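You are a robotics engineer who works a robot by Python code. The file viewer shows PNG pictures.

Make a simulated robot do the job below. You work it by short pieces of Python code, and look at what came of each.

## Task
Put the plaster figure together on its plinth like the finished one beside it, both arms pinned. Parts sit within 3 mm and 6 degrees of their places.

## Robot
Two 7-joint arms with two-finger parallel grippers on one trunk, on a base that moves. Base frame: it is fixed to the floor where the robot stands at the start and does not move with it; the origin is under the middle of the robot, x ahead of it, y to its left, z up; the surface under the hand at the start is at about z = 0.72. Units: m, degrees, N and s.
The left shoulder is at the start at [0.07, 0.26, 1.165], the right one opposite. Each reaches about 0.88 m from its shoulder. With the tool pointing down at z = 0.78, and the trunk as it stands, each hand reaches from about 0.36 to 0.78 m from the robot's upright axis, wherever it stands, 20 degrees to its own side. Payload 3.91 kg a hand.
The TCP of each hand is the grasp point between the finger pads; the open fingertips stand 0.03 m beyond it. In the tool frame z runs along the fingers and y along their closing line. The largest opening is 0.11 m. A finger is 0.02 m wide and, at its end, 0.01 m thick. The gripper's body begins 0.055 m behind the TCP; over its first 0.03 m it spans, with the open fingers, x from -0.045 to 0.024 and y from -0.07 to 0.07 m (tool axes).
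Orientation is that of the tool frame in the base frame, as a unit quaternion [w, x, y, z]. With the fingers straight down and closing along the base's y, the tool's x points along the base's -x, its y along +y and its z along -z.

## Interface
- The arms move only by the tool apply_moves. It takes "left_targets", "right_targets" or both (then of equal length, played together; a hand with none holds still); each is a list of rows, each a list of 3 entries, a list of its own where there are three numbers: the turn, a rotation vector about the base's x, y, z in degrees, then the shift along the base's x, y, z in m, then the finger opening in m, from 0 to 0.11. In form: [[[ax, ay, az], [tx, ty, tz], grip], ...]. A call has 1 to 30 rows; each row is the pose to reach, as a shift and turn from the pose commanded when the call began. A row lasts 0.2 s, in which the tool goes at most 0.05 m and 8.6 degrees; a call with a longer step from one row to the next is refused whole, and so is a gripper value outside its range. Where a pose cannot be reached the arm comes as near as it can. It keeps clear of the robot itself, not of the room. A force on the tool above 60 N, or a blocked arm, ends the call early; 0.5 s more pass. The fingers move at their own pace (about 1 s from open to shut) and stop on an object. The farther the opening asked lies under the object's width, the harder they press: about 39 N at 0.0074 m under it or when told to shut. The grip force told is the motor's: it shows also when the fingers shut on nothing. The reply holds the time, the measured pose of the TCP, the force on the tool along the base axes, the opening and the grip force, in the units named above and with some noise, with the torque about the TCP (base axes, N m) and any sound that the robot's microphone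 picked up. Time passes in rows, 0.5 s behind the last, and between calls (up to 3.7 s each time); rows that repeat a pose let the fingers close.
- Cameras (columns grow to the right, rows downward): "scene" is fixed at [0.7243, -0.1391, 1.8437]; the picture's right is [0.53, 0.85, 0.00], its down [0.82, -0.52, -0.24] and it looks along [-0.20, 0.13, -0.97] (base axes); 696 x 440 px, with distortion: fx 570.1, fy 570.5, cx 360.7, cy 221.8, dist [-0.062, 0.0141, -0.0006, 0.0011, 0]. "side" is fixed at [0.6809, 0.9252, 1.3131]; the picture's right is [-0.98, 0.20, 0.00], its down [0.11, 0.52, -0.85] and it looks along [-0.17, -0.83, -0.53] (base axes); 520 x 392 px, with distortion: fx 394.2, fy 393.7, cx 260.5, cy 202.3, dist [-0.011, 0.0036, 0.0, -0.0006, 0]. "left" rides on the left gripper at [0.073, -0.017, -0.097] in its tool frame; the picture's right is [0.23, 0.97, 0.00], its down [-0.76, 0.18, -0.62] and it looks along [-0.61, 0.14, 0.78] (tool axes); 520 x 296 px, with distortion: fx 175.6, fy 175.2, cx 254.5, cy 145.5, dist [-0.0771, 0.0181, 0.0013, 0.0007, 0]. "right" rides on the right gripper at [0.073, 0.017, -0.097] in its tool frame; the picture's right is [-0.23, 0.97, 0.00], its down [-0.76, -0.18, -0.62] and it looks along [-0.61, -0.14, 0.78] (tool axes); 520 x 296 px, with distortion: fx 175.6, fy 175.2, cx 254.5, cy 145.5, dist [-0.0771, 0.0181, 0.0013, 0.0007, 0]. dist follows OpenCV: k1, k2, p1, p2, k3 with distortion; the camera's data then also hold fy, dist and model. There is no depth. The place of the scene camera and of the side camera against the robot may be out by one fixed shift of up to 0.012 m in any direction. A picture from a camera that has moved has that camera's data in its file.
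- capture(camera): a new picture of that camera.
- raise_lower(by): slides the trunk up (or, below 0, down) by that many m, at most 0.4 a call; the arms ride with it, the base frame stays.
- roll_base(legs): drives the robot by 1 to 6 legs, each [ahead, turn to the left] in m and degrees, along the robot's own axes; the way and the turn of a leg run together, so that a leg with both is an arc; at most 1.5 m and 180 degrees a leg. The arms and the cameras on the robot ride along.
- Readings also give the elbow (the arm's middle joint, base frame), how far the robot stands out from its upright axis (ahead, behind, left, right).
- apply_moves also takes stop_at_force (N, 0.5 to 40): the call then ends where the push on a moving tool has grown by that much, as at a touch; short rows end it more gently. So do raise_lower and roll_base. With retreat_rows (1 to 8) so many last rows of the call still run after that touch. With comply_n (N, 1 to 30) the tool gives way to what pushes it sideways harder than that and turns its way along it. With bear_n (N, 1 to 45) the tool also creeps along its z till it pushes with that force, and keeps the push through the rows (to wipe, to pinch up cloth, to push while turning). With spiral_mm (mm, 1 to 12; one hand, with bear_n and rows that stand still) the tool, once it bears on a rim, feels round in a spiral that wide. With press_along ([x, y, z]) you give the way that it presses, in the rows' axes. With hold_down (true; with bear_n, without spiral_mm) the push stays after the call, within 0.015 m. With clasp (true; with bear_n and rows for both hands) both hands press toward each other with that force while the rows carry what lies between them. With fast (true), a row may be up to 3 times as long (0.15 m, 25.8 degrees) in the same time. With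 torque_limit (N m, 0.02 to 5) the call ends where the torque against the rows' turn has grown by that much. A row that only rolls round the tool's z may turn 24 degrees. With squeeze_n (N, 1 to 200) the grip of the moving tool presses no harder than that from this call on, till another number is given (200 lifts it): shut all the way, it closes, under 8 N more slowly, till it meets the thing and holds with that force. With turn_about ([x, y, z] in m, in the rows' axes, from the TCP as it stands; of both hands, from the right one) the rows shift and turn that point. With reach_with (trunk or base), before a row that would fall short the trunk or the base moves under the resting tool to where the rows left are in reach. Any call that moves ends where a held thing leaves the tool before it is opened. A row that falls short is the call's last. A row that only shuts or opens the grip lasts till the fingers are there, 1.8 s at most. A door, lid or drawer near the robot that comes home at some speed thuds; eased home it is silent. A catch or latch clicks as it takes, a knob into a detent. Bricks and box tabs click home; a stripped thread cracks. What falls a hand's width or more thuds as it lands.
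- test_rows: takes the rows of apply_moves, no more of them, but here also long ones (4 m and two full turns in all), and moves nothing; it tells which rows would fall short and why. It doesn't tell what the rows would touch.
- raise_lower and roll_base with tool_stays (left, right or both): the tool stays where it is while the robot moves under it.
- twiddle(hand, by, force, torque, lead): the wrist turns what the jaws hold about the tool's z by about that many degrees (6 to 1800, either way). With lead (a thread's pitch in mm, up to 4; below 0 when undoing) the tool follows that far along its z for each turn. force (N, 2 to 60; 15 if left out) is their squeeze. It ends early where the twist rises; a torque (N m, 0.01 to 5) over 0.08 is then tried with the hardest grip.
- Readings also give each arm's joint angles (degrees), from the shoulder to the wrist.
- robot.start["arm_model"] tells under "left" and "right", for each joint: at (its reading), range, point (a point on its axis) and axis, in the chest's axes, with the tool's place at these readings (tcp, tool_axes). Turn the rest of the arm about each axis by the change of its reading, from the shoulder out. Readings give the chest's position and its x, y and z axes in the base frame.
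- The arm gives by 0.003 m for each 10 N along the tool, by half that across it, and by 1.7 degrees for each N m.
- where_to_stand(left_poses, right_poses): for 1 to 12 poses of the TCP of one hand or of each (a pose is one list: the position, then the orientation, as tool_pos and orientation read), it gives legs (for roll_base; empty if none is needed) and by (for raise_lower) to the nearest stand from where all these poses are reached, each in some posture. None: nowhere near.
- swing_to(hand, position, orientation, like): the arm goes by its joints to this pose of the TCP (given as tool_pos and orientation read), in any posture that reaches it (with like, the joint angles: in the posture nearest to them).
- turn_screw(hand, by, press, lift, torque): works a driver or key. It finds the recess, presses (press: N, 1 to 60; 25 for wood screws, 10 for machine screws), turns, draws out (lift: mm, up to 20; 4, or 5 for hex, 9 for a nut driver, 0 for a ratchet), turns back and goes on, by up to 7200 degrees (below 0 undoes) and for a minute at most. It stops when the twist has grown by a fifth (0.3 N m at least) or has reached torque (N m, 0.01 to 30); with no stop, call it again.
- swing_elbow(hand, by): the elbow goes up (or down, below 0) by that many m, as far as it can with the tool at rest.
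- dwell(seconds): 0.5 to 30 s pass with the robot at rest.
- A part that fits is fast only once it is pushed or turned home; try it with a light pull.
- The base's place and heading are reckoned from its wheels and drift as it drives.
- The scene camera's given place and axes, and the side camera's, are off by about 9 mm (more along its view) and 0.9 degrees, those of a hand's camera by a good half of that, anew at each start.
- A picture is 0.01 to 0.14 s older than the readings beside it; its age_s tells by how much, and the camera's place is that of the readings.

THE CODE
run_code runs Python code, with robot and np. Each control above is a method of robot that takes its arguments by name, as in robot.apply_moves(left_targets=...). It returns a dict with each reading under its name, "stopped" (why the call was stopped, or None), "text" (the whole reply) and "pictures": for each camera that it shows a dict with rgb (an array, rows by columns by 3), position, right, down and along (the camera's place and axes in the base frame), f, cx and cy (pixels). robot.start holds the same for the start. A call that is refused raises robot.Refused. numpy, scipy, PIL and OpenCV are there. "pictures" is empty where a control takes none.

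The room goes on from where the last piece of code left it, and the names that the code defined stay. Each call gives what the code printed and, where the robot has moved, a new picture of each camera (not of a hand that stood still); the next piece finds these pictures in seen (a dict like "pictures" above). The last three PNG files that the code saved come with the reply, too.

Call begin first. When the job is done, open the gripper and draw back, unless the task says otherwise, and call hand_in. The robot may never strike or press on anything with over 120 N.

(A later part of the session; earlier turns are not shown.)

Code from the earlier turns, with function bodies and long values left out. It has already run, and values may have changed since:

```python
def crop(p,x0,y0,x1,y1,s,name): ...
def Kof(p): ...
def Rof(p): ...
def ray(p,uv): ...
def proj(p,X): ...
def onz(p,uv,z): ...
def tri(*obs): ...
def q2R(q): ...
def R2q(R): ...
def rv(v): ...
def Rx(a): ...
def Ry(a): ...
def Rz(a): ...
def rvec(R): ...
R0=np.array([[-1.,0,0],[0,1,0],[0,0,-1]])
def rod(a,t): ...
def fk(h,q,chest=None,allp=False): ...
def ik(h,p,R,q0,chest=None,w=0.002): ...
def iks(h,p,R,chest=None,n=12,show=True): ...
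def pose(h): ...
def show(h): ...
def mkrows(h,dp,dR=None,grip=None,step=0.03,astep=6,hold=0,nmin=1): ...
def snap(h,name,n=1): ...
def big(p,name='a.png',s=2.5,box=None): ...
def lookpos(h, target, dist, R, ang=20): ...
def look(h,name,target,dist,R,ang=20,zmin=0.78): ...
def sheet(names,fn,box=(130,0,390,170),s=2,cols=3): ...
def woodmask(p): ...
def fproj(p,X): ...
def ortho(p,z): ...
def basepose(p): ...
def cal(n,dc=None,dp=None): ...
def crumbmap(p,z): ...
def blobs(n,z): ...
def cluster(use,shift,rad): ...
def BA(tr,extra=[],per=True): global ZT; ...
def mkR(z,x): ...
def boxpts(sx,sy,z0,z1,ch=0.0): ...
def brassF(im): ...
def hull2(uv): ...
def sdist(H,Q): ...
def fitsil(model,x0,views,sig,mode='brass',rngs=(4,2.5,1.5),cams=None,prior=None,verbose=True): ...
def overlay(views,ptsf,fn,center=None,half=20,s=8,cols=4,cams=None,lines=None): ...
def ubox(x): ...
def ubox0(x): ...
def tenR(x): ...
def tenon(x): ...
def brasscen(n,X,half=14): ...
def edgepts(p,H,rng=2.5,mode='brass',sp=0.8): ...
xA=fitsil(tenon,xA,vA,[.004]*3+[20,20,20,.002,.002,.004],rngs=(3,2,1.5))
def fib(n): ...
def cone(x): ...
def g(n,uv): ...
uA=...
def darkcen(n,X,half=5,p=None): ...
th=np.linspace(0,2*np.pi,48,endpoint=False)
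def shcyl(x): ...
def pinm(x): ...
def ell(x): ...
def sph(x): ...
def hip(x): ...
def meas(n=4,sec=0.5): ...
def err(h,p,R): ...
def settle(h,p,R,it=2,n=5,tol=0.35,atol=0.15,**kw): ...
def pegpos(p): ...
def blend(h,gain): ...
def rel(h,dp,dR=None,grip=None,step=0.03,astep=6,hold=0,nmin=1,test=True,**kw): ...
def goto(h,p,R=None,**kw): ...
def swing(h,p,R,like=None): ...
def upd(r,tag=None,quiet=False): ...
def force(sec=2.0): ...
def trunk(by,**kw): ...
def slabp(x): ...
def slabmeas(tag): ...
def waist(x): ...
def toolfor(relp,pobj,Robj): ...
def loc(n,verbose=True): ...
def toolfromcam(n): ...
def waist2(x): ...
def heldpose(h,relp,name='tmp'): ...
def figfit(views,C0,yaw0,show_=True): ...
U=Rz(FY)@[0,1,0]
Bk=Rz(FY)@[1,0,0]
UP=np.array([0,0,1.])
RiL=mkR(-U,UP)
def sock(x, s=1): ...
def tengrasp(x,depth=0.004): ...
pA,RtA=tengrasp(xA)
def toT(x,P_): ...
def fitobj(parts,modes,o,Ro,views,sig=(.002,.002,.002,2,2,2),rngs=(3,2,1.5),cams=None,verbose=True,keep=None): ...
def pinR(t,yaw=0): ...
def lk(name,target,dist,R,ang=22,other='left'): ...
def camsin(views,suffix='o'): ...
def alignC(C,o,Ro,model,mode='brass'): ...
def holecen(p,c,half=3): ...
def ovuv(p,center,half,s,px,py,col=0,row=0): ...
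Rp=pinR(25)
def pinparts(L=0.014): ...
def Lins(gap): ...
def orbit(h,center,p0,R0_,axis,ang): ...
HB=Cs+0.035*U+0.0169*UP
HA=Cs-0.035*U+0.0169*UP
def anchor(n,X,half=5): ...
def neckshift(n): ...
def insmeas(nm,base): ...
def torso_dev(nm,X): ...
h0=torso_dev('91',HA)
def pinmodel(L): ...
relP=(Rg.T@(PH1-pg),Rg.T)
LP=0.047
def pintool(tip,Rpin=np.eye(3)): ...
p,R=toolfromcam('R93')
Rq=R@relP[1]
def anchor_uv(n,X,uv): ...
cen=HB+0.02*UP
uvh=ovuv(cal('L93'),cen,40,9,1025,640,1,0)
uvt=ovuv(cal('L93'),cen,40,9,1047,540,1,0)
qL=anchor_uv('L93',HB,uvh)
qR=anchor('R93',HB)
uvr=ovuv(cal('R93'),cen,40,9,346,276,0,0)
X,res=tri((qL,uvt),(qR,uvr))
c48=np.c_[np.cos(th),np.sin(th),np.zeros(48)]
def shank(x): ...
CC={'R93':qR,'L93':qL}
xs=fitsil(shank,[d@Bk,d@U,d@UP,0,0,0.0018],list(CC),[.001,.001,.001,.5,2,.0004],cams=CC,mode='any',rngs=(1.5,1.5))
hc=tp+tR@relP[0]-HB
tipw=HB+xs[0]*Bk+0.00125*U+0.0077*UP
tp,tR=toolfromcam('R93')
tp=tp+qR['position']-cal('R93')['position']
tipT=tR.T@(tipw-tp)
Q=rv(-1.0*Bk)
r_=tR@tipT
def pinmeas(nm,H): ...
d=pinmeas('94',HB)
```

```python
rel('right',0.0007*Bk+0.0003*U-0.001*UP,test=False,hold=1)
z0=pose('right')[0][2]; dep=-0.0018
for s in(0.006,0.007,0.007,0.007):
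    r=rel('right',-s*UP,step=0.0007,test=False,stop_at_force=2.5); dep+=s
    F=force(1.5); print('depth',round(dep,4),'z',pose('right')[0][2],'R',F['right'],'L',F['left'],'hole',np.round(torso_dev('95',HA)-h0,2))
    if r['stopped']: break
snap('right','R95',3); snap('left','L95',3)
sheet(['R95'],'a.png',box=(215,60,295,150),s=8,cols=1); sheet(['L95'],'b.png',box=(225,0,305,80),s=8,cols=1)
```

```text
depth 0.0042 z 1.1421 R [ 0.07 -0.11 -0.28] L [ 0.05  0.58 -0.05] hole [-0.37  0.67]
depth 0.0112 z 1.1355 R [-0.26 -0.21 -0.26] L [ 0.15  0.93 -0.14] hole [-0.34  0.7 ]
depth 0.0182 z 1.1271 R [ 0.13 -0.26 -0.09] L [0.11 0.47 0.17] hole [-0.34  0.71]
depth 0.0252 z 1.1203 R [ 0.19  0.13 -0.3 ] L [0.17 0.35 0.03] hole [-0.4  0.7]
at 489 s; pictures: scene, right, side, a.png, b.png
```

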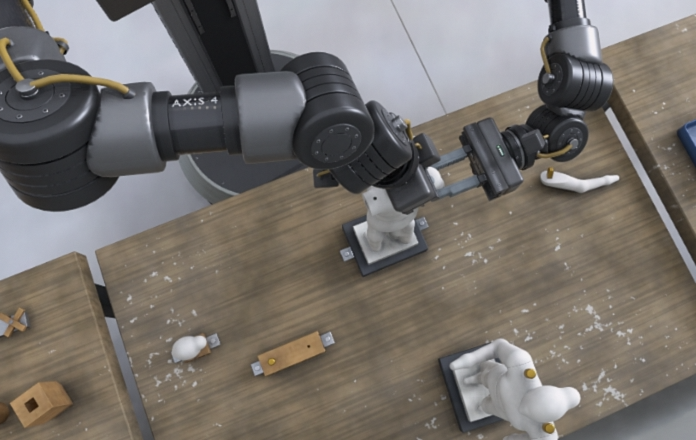

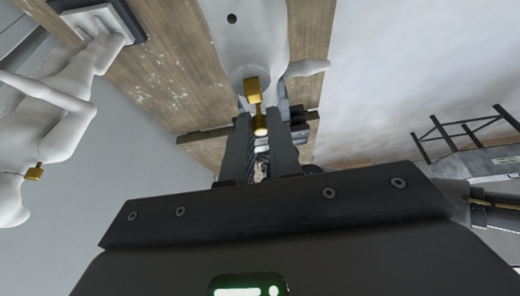

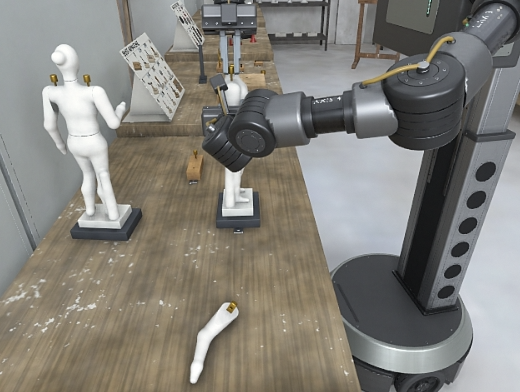

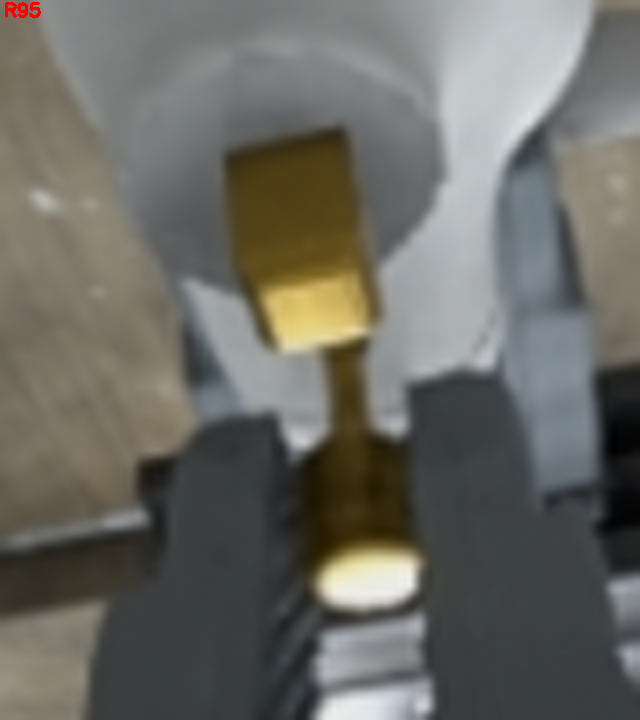

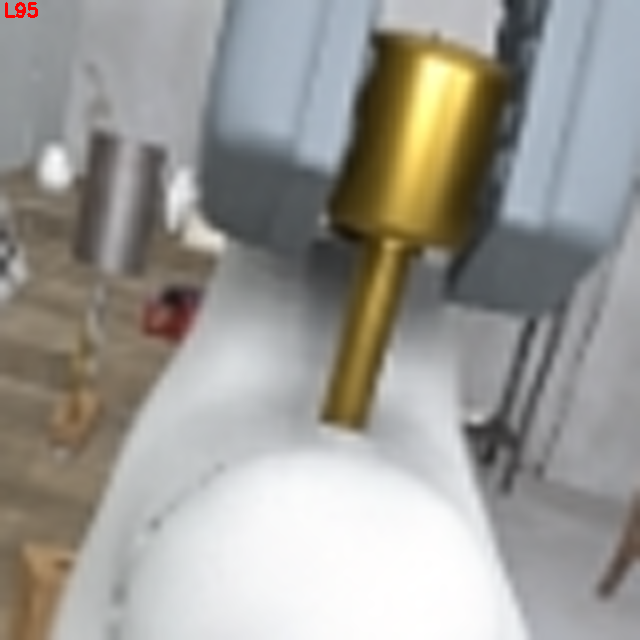

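```python
r=rel('right',-0.0072*UP,step=0.0004,test=False,stop_at_force=2.0); F=force(1.5); print(F); show('right')
tp,tR=pose('right'); print('head top z',(tp+tR@relP[0])[2]+0.007)
snap('right','R96',3); snap('left','L96',3)
sheet(['R96'],'a.png',box=(215,60,295,150),s=8,cols=1); sheet(['L96'],'b.png',box=(225,0,305,80),s=8,cols=1)
```

```text
STOPPED: stopped in row 14 (right hand): the force on the tool changed by as much as was asked; the commanded pose now lies on the row's line, as far along as the tool got
EXTRA {'stopped in row 14 (right hand)': "the force on the tool changed by as much as was asked; the commanded pose now lies on the row's line, as far along as the tool got"}
{'left': array([0.01, 0.11, 0.03]), 'right': array([-0.03,  1.15,  1.68])}
right p [0.5679 0.0724 1.1154] z [ 0.069  0.416 -0.907] y [-0.987  0.158 -0.003] F [-0.8, 1.0, 0.9] T [0.06, -0.01, -0.02] open 0.0114 gf 22.6 q [107.5, 2.9, -104.4, 81.1, -53.1, 18.6, 95.7]
head top z 1.1022921272311186
at 494 s; pictures: scene, right, side, a.png, b.png
```

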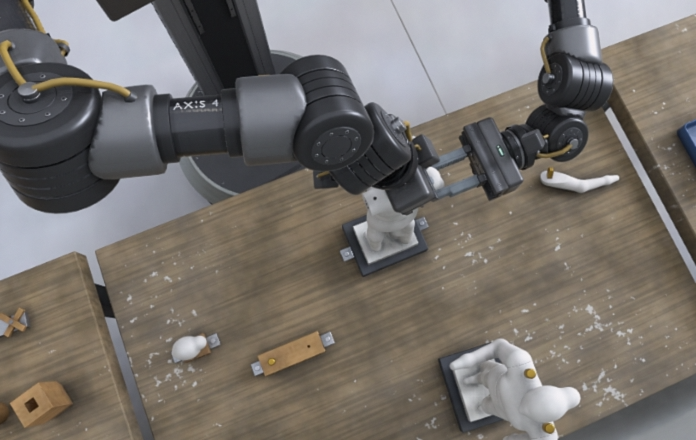

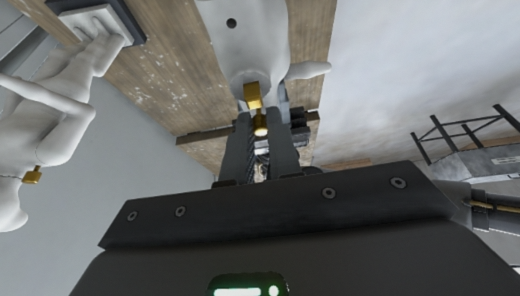

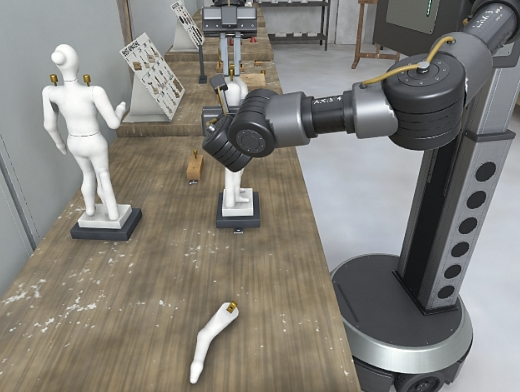

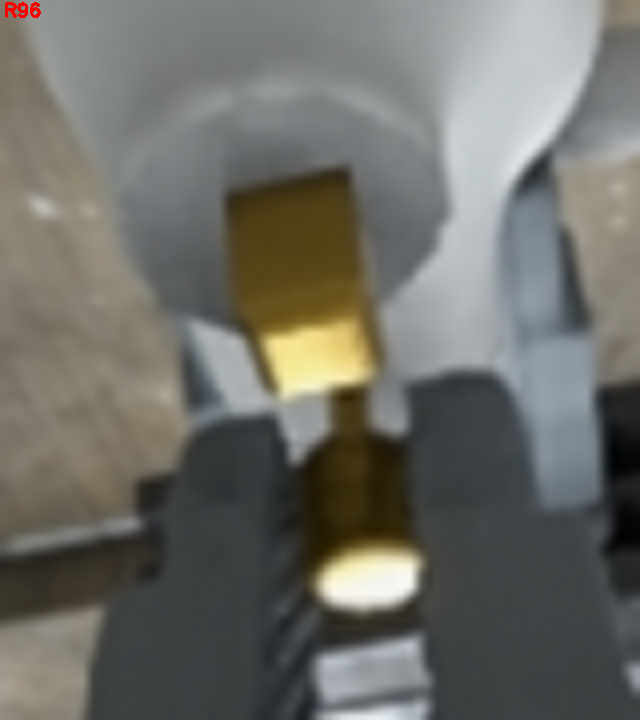

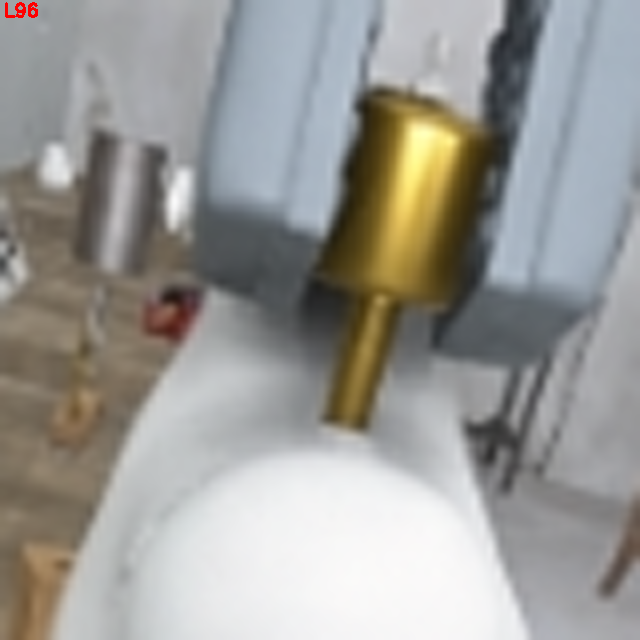

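```python
rel('right',[0,0,0],grip=0.03,hold=4,test=False); print(force(1)); snap('left','L97',2)
rel('right',0.05*UP,step=0.008,hold=1); snap('right','R97',3); print(force(1))
rel('left',[0,0,0],grip=0.041,hold=4,test=False); print(force(1.5)); show('left'); snap('left','L98',2); snap('right','R98',3)
rel('left',0.045*U,step=0.004,stop_at_force=2.5); snap('left','L99',3)
rel('left',0.09*U,step=0.02,hold=1); snap('left','L100',3); snap('right','R100',3)
sheet(['L97','L98','L99','L100','R97','R100'],'a.png',box=(190,0,350,160),s=3,cols=3)
```

```text
{'left': array([-0.03,  0.52, -0.02]), 'right': array([-0.14,  0.03, -0.08])}
{'left': array([0.25, 0.76, 0.  ]), 'right': array([0.13, 0.05, 0.12])}
{'left': array([0.12, 0.16, 0.14]), 'right': array([-0.27,  0.09,  0.19])}
left p [0.5759 0.1244 1.0334] z [-0.163 -0.987 -0.002] y [-0.987  0.163 -0.004] F [0.2, -0.8, 0.2] T [0.01, 0.0, 0.0] open 0.0406 gf 0.1 q [62.2, 35.6, -75.5, 70.1, -32.6, 61.6, -136.7]
at 507 s; pictures: scene, right, left, side, a.png
```

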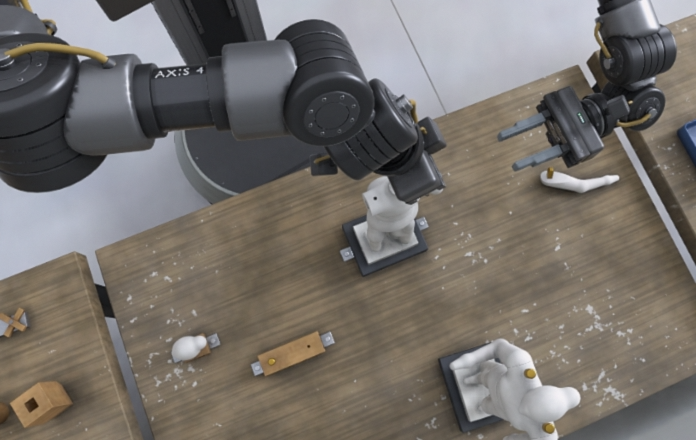

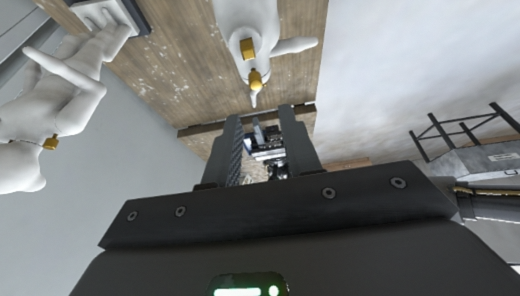

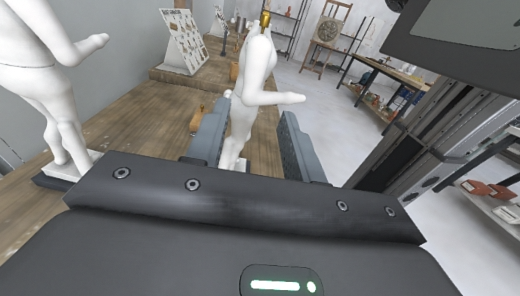

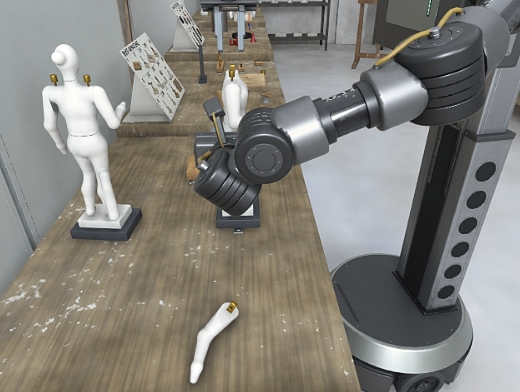

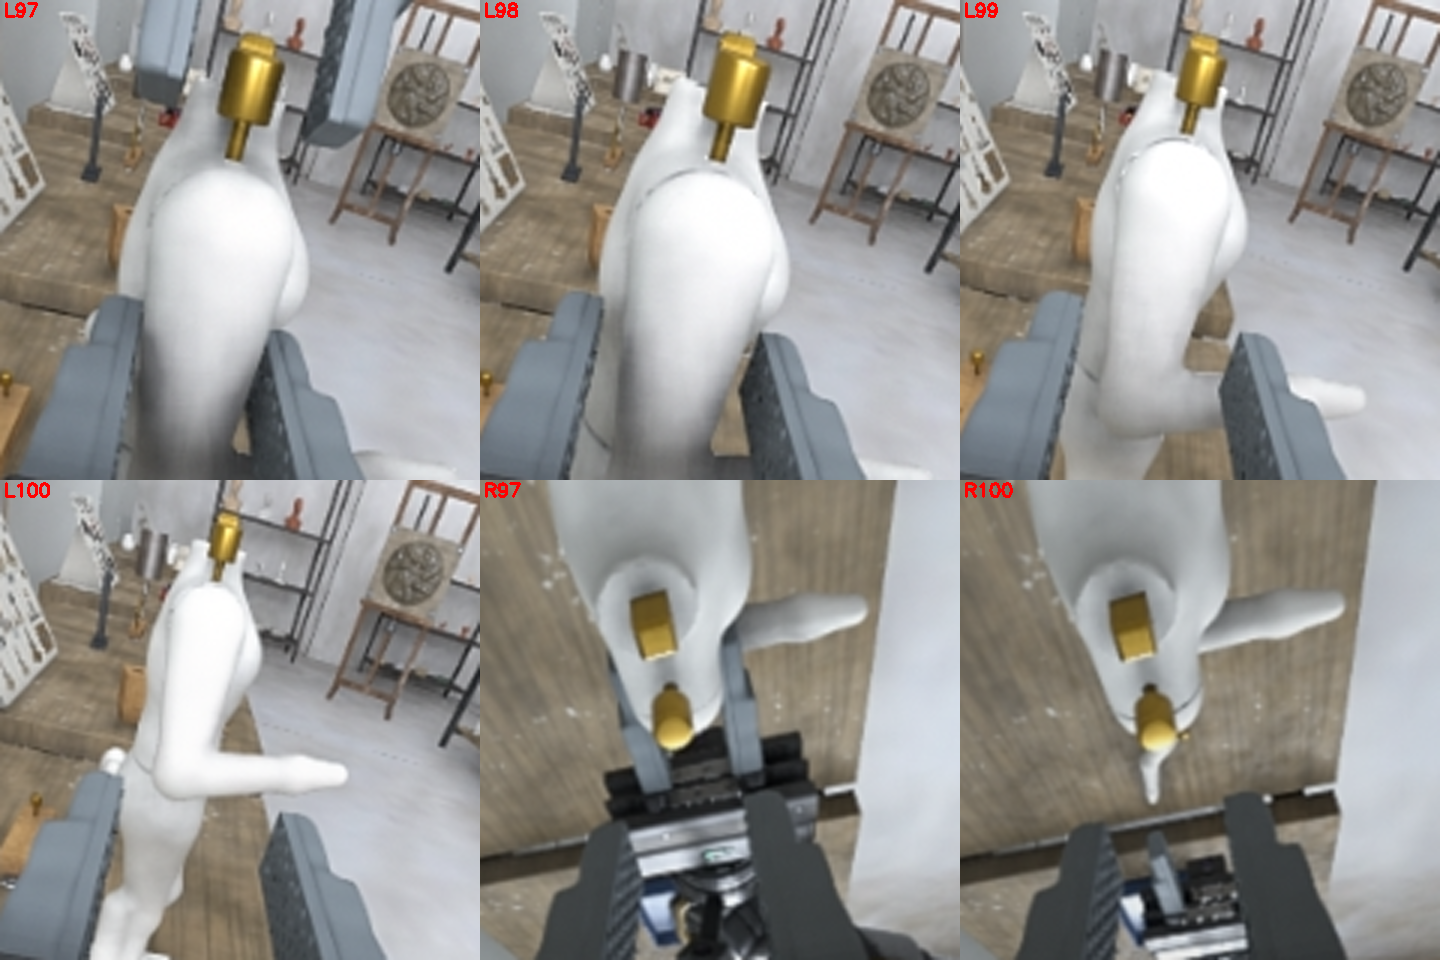

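```python
goto('left',[0.52,0.33,1.08],RiL)
goto('right',[0.56,0.03,1.20],Rp,step=0.015,hold=1); snap('right','R101',3)
goto('right',[0.555,-0.02,1.19],Rp,step=0.015,hold=1); snap('right','R102',3)
goto('right',[0.56,-0.20,1.15]); 
PH2=np.array([0.6541,-0.2568,0.771])
goto('right',PH2-Rp[:,2]*0.12,Rp,grip=0.035,step=0.025)
goto('right',PH2-Rp[:,2]*0.055,Rp,step=0.01,hold=1); show('right'); snap('right','R103',3); loc('R103')
overlay(['R103'],[m+PH2 for m in pinparts()],'a.png',half=24,s=12,cols=1)
```

```text
right p [ 0.6497 -0.2789  0.82  ] z [ 0.073  0.415 -0.907] y [-0.987  0.163 -0.004] F [-0.4, 0.0, -1.0] T [0.01, -0.03, 0.01] open 0.0357 gf 0.2 q [77.5, 25.6, -119.8, 48.4, -36.8, 31.5, 46.5]
R103 few crumbs
at 519 s; pictures: scene, right, left, side, a.png
```

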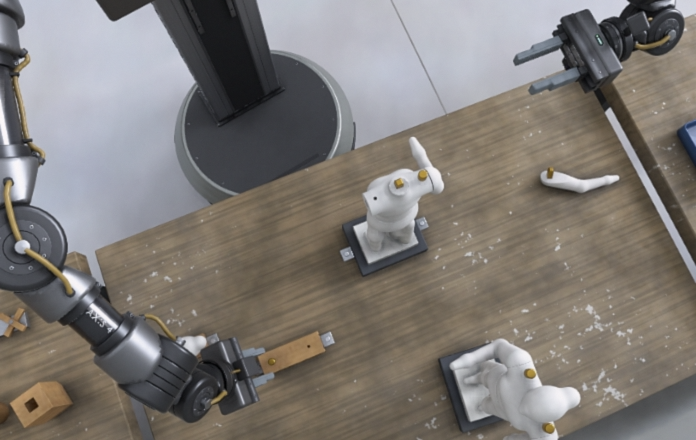

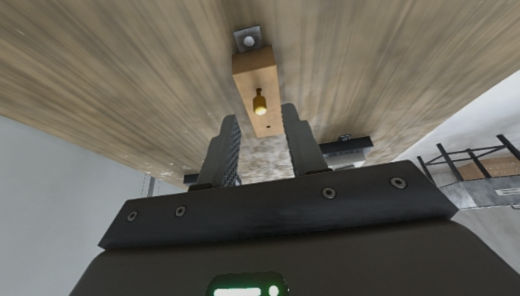

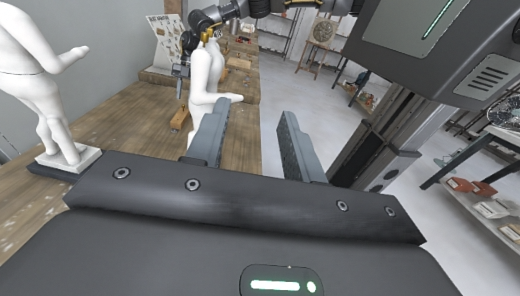

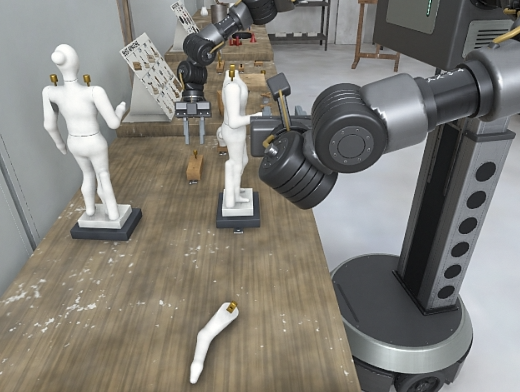

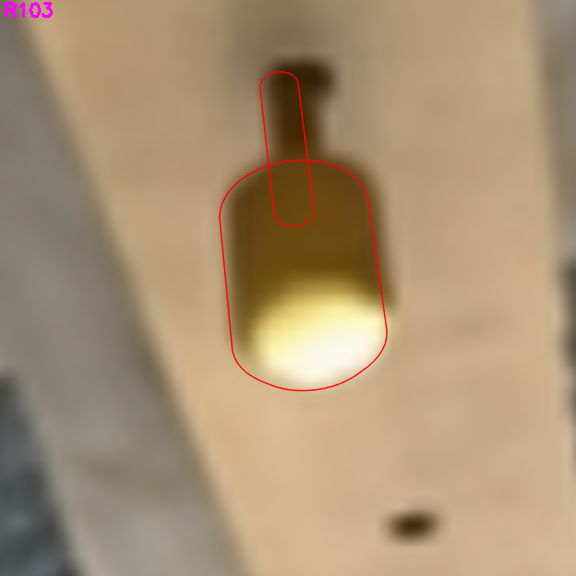

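```python
PH2=PH2-0.0007*Bk
goto('right',PH2-Rp[:,2]*0.0215,Rp,step=0.003,grip=0.026,stop_at_force=3); show('right'); snap('right','R104',3)
rel('right',[0,0,0],grip=0.0,hold=6,squeeze_n=25,test=False); show('right'); print(force(1)); snap('right','R105',3)
rel('right',[0,0,0.04],step=0.002,stop_at_force=5); show('right')
rel('right',[0,0,0.03],step=0.015,hold=1); snap('right','R106',3)
sheet(['R84','R106','R105'],'a.png',box=(240,70,280,145),s=12,cols=3)
Cs2,FY2,_=None,None,None
for n in('R101','R102'): loc(n)
snap('scene','S106',3); print(darkcen('S106',HA,4)-h0)
print(tri(*[(cal(n),darkcen(n,HA,4)) for n in('R101','R102','S106')]),HA)
```

```text
right p [ 0.6514 -0.2649  0.7904] z [ 0.065  0.421 -0.905] y [-0.987  0.162  0.005] F [-1.3, 0.1, -0.4] T [-0.01, 0.04, -0.03] open 0.0263 gf 0.2 q [73.4, 21.0, -120.6, 40.3, -35.0, 34.4, 46.1]
right p [ 0.6514 -0.2654  0.7902] z [ 0.065  0.421 -0.905] y [-0.987  0.162  0.005] F [0.2, 0.1, -0.1] T [0.01, 0.01, -0.01] open 0.0113 gf 22.8 q [73.4, 20.9, -120.6, 40.2, -35.0, 34.5, 46.0]
{'left': array([-0.03,  0.11,  0.07]), 'right': array([-0.19, -0.2 ,  0.44])}
right p [ 0.6519 -0.265   0.8303] z [ 0.065  0.421 -0.905] y [-0.987  0.163  0.005] F [0.2, 0.9, -0.3] T [0.0, -0.02, 0.0] open 0.0113 gf 22.2 q [79.5, 25.0, -121.9, 50.9, -35.5, 31.7, 50.2]
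R101 loc 5 [-0.4  0.2  0. ] [0.05 0.12 0.03] res 0.05
R102 loc 4 [-0.1  0.3  0.1] [0.07 0.   0.03] res 0.04
[-0.127  0.674]
(array([0.5593, 0.0141, 1.0775]), [0.0007, 0.0004, 0.0003]) [0.5588 0.0142 1.0783]
at 530 s; pictures: scene, right, side, a.png
```

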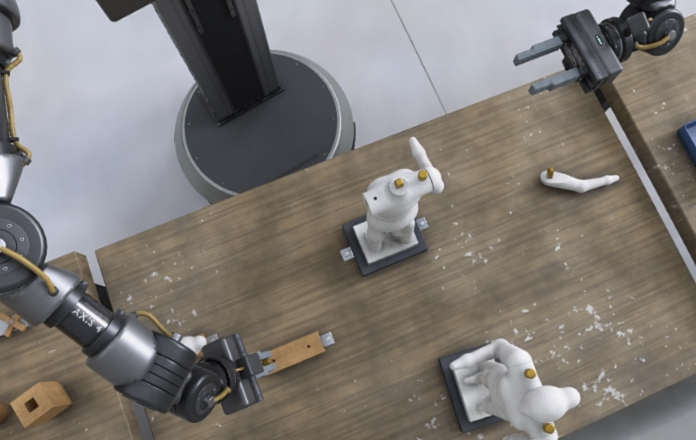

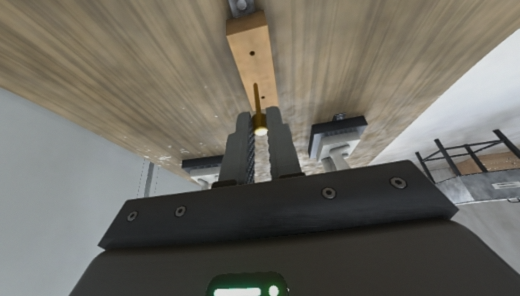

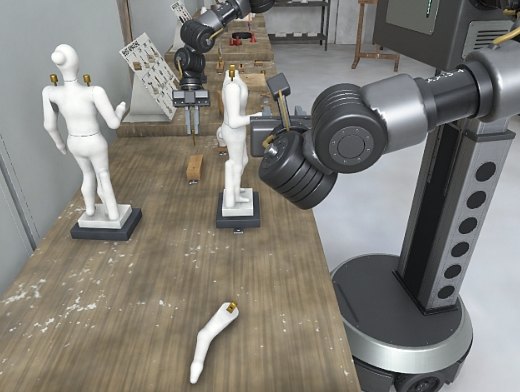

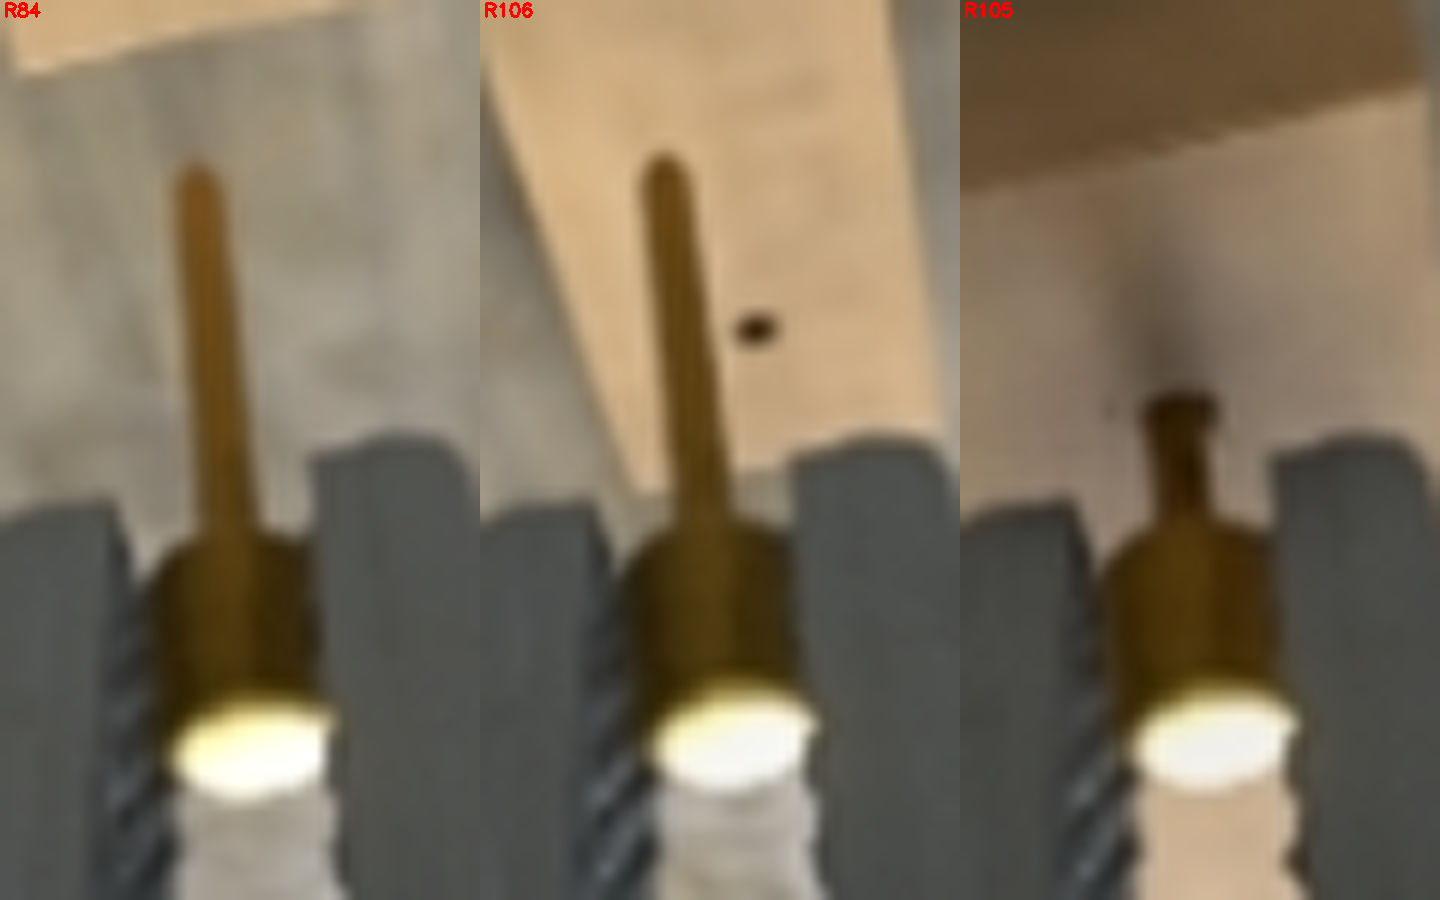

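```python
q=cal('R106'); tp,tR=toolfromcam('R106'); X=tp+tR@tipT; uv=fproj(q,X)+[-1.1,-0.7]; o,d=ray(q,uv); tipT2=tR.T@(o+d*np.linalg.norm(X-o)-tp); print(tipT,tipT2)
tipT1=tipT.copy(); tipT=tipT2
HA=np.array([0.5594,0.0138,1.0783])
Rpin=rv(1.0*U)@toolfromcam('R94')[1]
def tiptool(tip,R): return np.array(tip)-R@tipT
goto('right',[0.60,-0.22,1.05]); goto('right',tiptool(HA+0.06*UP-0.08*U,Rpin),Rpin)
goto('right',tiptool(HA+0.04*UP,Rpin),Rpin,step=0.015)
goto('right',tiptool(HA+0.009*UP,Rpin),Rpin,step=0.006,hold=2)
d=pinmeas('107',HA)
rel('right',-d+0.0035*UP,step=0.002,hold=2,test=False); d=pinmeas('108',HA)
sheet(['R107','R108'],'a.png',box=(225,50,285,110),s=10,cols=2)
```

```text
[0.0187 0.0004 0.0658] [ 0.0195 -0.0005  0.066 ]
tip (Bk,U,UP) [0.902  0.255  9.8398] anchor [0.4189 0.1796 0.2426]
tip (Bk,U,UP) [-0.0852  0.0265  2.2751] anchor [ 0.0936 -0.3871 -0.319 ]
at 539 s; pictures: scene, right, side, a.png
```

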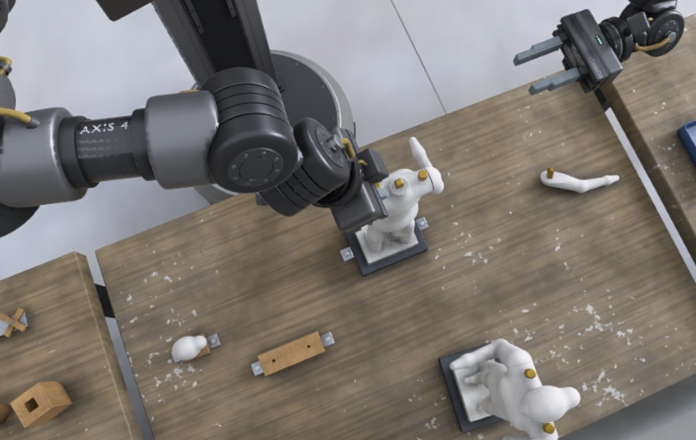

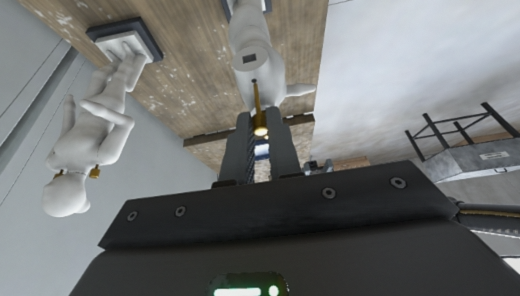

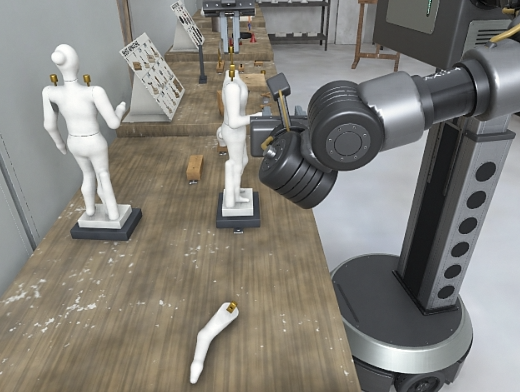

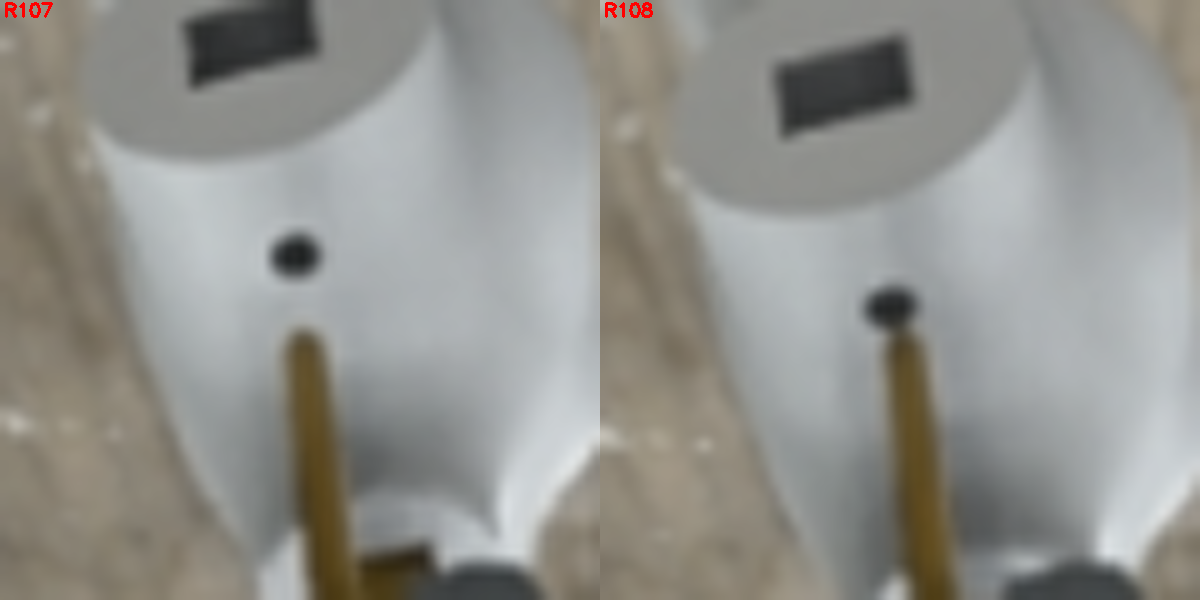

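```python
q=cal('R108'); tp,tR=toolfromcam('R108'); X=tp+tR@tipT; print(fproj(q,X))
o,d=ray(q,[254.8,82.4]); tipT=tR.T@(o+d*np.linalg.norm(X-o)-tp); d=pinmeas('108',HA)
rel('right',[-d[0],-d[1],-0.0005],test=False,hold=1); d=pinmeas('109',HA)
dep=-d[2]
for s in(0.007,0.009,0.009):
    r=rel('right',-s*UP,step=0.0007,test=False,stop_at_force=2.5); dep+=s
    F=force(1.5); print('depth',round(dep,4),'z',pose('right')[0][2],'R',F['right'])
    if r['stopped']: break
snap('right','R110',3)
sheet(['R109','R110'],'a.png',box=(215,50,295,150),s=7,cols=2)
```

```text
[254.2099  82.6879]
tip (Bk,U,UP) [-0.6772 -0.0377  2.1617] anchor [ 0.0971 -0.3828 -0.3144]
tip (Bk,U,UP) [-0.157  -1.286   2.3379] anchor [0.0335 0.2299 0.213 ]
depth 0.0047 z 1.1414 R [0.44 1.33 0.16]
depth 0.0137 z 1.1333 R [0.67 1.72 0.53]
depth 0.0227 z 1.1237 R [ 0.13  1.86 -0.05]
at 553 s; pictures: scene, right, left, side, a.png
```

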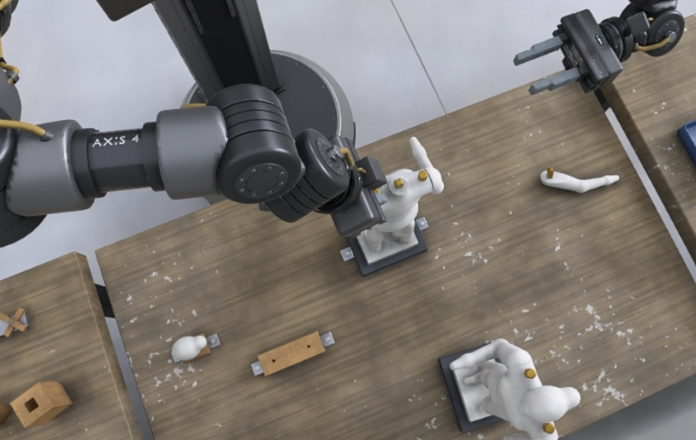

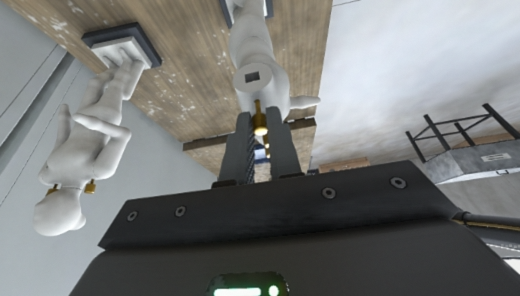

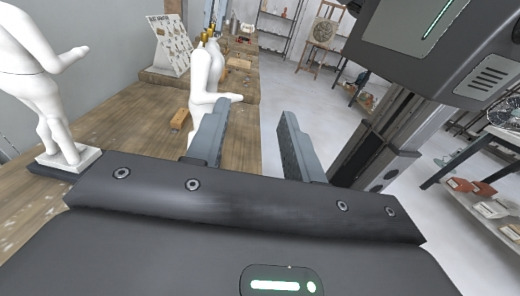

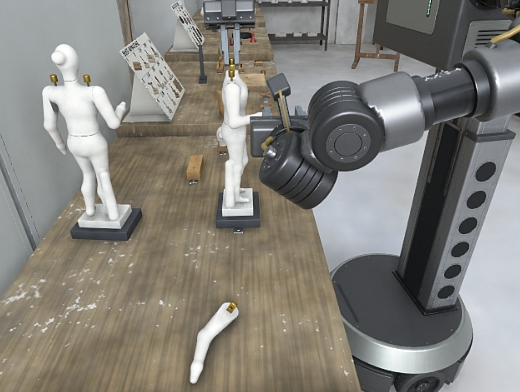

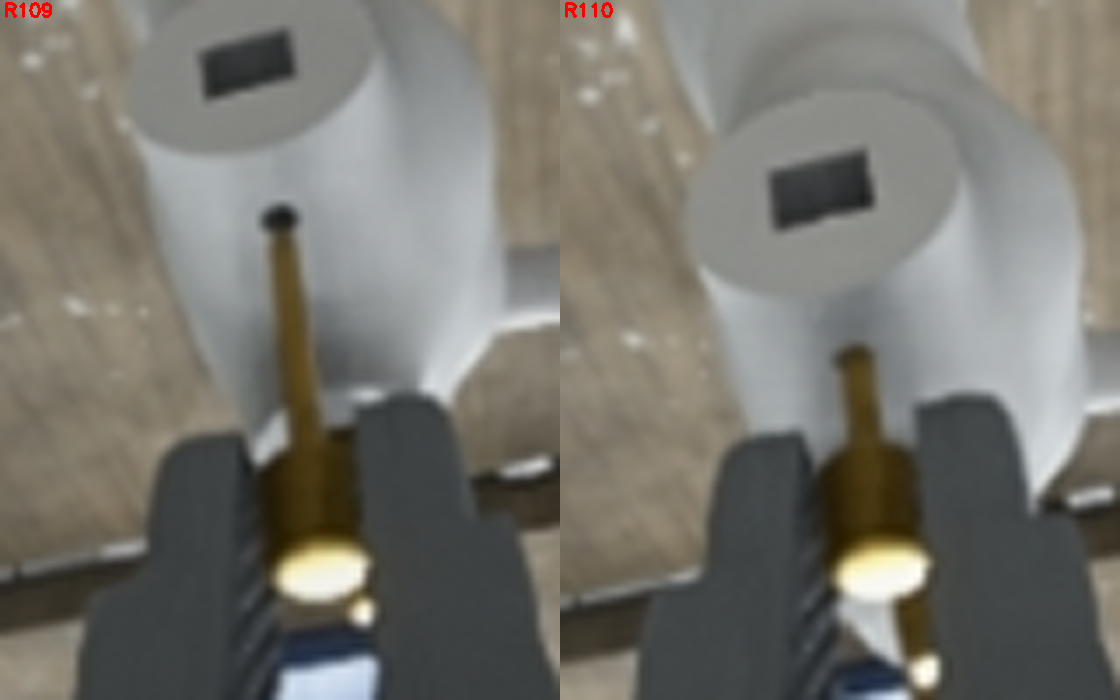

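```python
for i in range(3):
    rel('right',0.0007*U+0.0002*Bk,test=False,hold=1); F=force(1.5)['right']; print(F)
    if F[1]<0.6: break
r=rel('right',-0.009*UP,step=0.0004,test=False,stop_at_force=2.0); F=force(1.5); print(F); show('right')
tp,tR=pose('right'); print('tip z',(tp+tR@tipT)[2])
rel('right',[0,0,0],grip=0.03,hold=4,test=False); snap('right','R111',2)
rel('right',0.05*UP,step=0.008,hold=1); snap('right','R112',3)
goto('right',[0.54,-0.10,1.19],Rp,hold=1); snap('right','R113',3)
goto('right',[0.45,-0.22,1.15],Rp)
snap('scene','S113',3); snap('side','D113',3)
sheet(['R111','R112','R113'],'a.png',box=(200,30,320,170),s=4,cols=3)
```

```text
[-0.34  0.21 -0.22]
{'left': array([ 0.12, -0.31,  0.15]), 'right': array([0.28, 1.28, 0.02])}
right p [0.5578 0.0032 1.1146] z [ 0.055  0.422 -0.905] y [-0.987  0.163  0.016] F [-0.1, 2.3, -0.5] T [0.01, -0.03, 0.05] open 0.0113 gf 21.6 q [106.9, 13.7, -102.8, 91.3, -54.7, 17.0, 94.2]
tip z 1.046437486924354
at 568 s; pictures: scene, right, side, a.png
```

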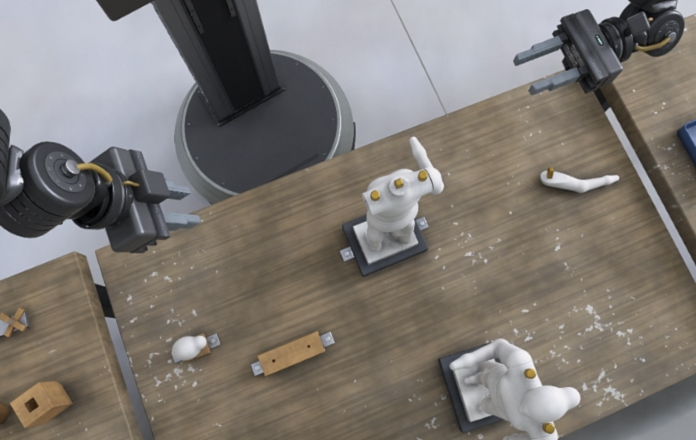

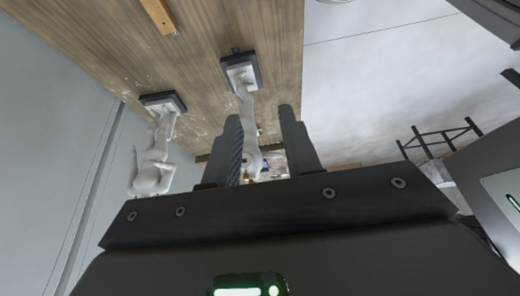

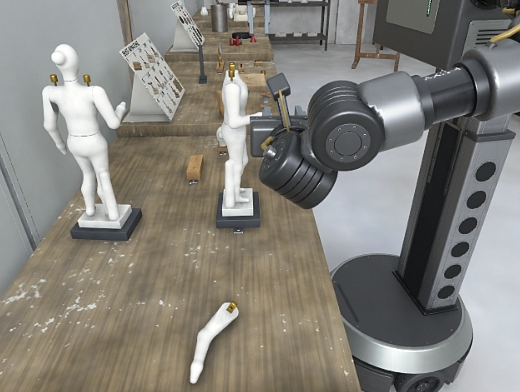

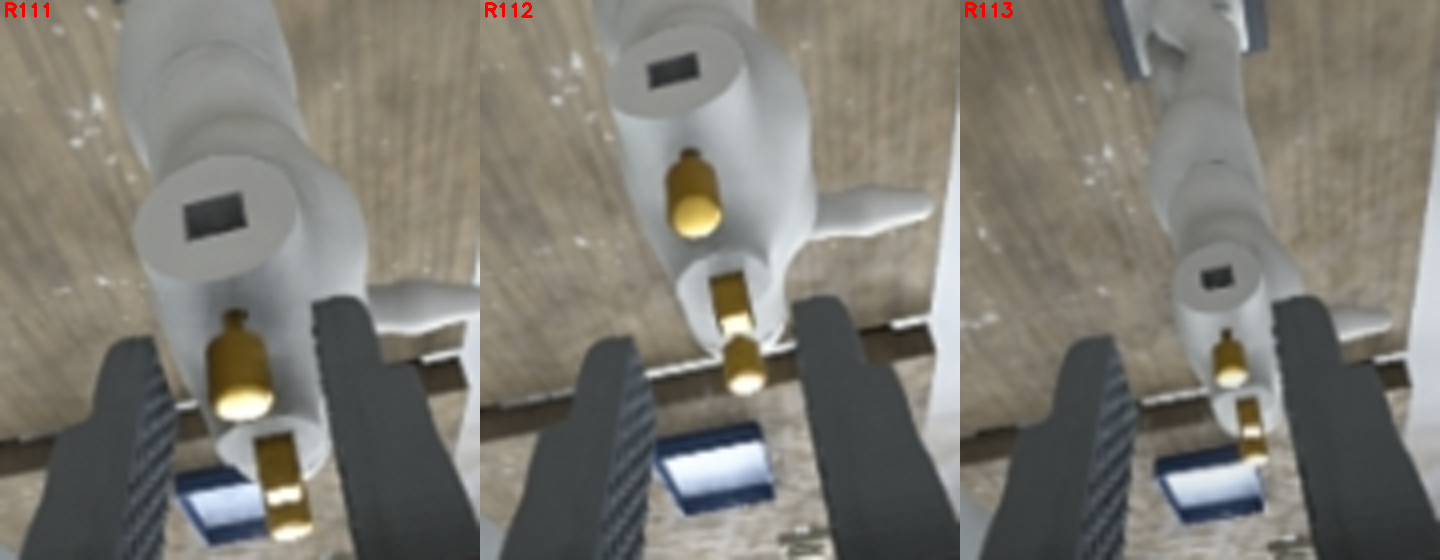

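```python
goto('left',[0.56,0.34,1.05],mkR([-0.1,-0.6,-0.8],UP))
goto('left',[0.56,0.36,1.0],Rz(-180)@R0,grip=0.04)
RA=tenR(xA)
goto('left',pA-RtA[:,2]*0.09,RtA); show('left'); snap('left','L120',3); loc('L120')
goto('left',pA-RtA[:,2]*0.03,RtA,step=0.015,hold=1); snap('left','L121',3); loc('L121')
print(toolfromcam('L121')[0]-(pA-RtA[:,2]*0.03), rvec(toolfromcam('L121')[1]@RtA.T))
overlay(['L120','L121'],[tenon(xA),cone(uA)],'a.png',half=60,s=6,cols=2); show('left')
```

```text
left p [0.5815 0.4208 0.8509] z [ 0.413 -0.139 -0.9  ] y [ 0.721 -0.554  0.416] F [-1.0, 0.3, -0.3] T [-0.02, 0.01, 0.03] open 0.0406 gf 0.1 q [73.5, 55.8, -105.3, 86.1, -34.7, -11.4, -10.4]
L120 loc 23 [ 0.3  0.  -0.2] [-0.   -0.03 -0.  ] res 0.04
L121 loc 22 [-0.5 -0.1 -0.2] [-0.03 -0.08  0.  ] res 0.06
[-0.     -0.0012 -0.0003] [-0.095   0.1299 -0.0525]
left p [0.6083 0.4097 0.7973] z [ 0.41  -0.139 -0.901] y [ 0.72  -0.556  0.414] F [0.3, 0.2, -0.6] T [0.0, 0.03, -0.02] open 0.0406 gf 0.1 q [67.7, 48.1, -105.2, 73.2, -29.5, -7.8, -13.5]
at 578 s; pictures: scene, left, side, a.png
```

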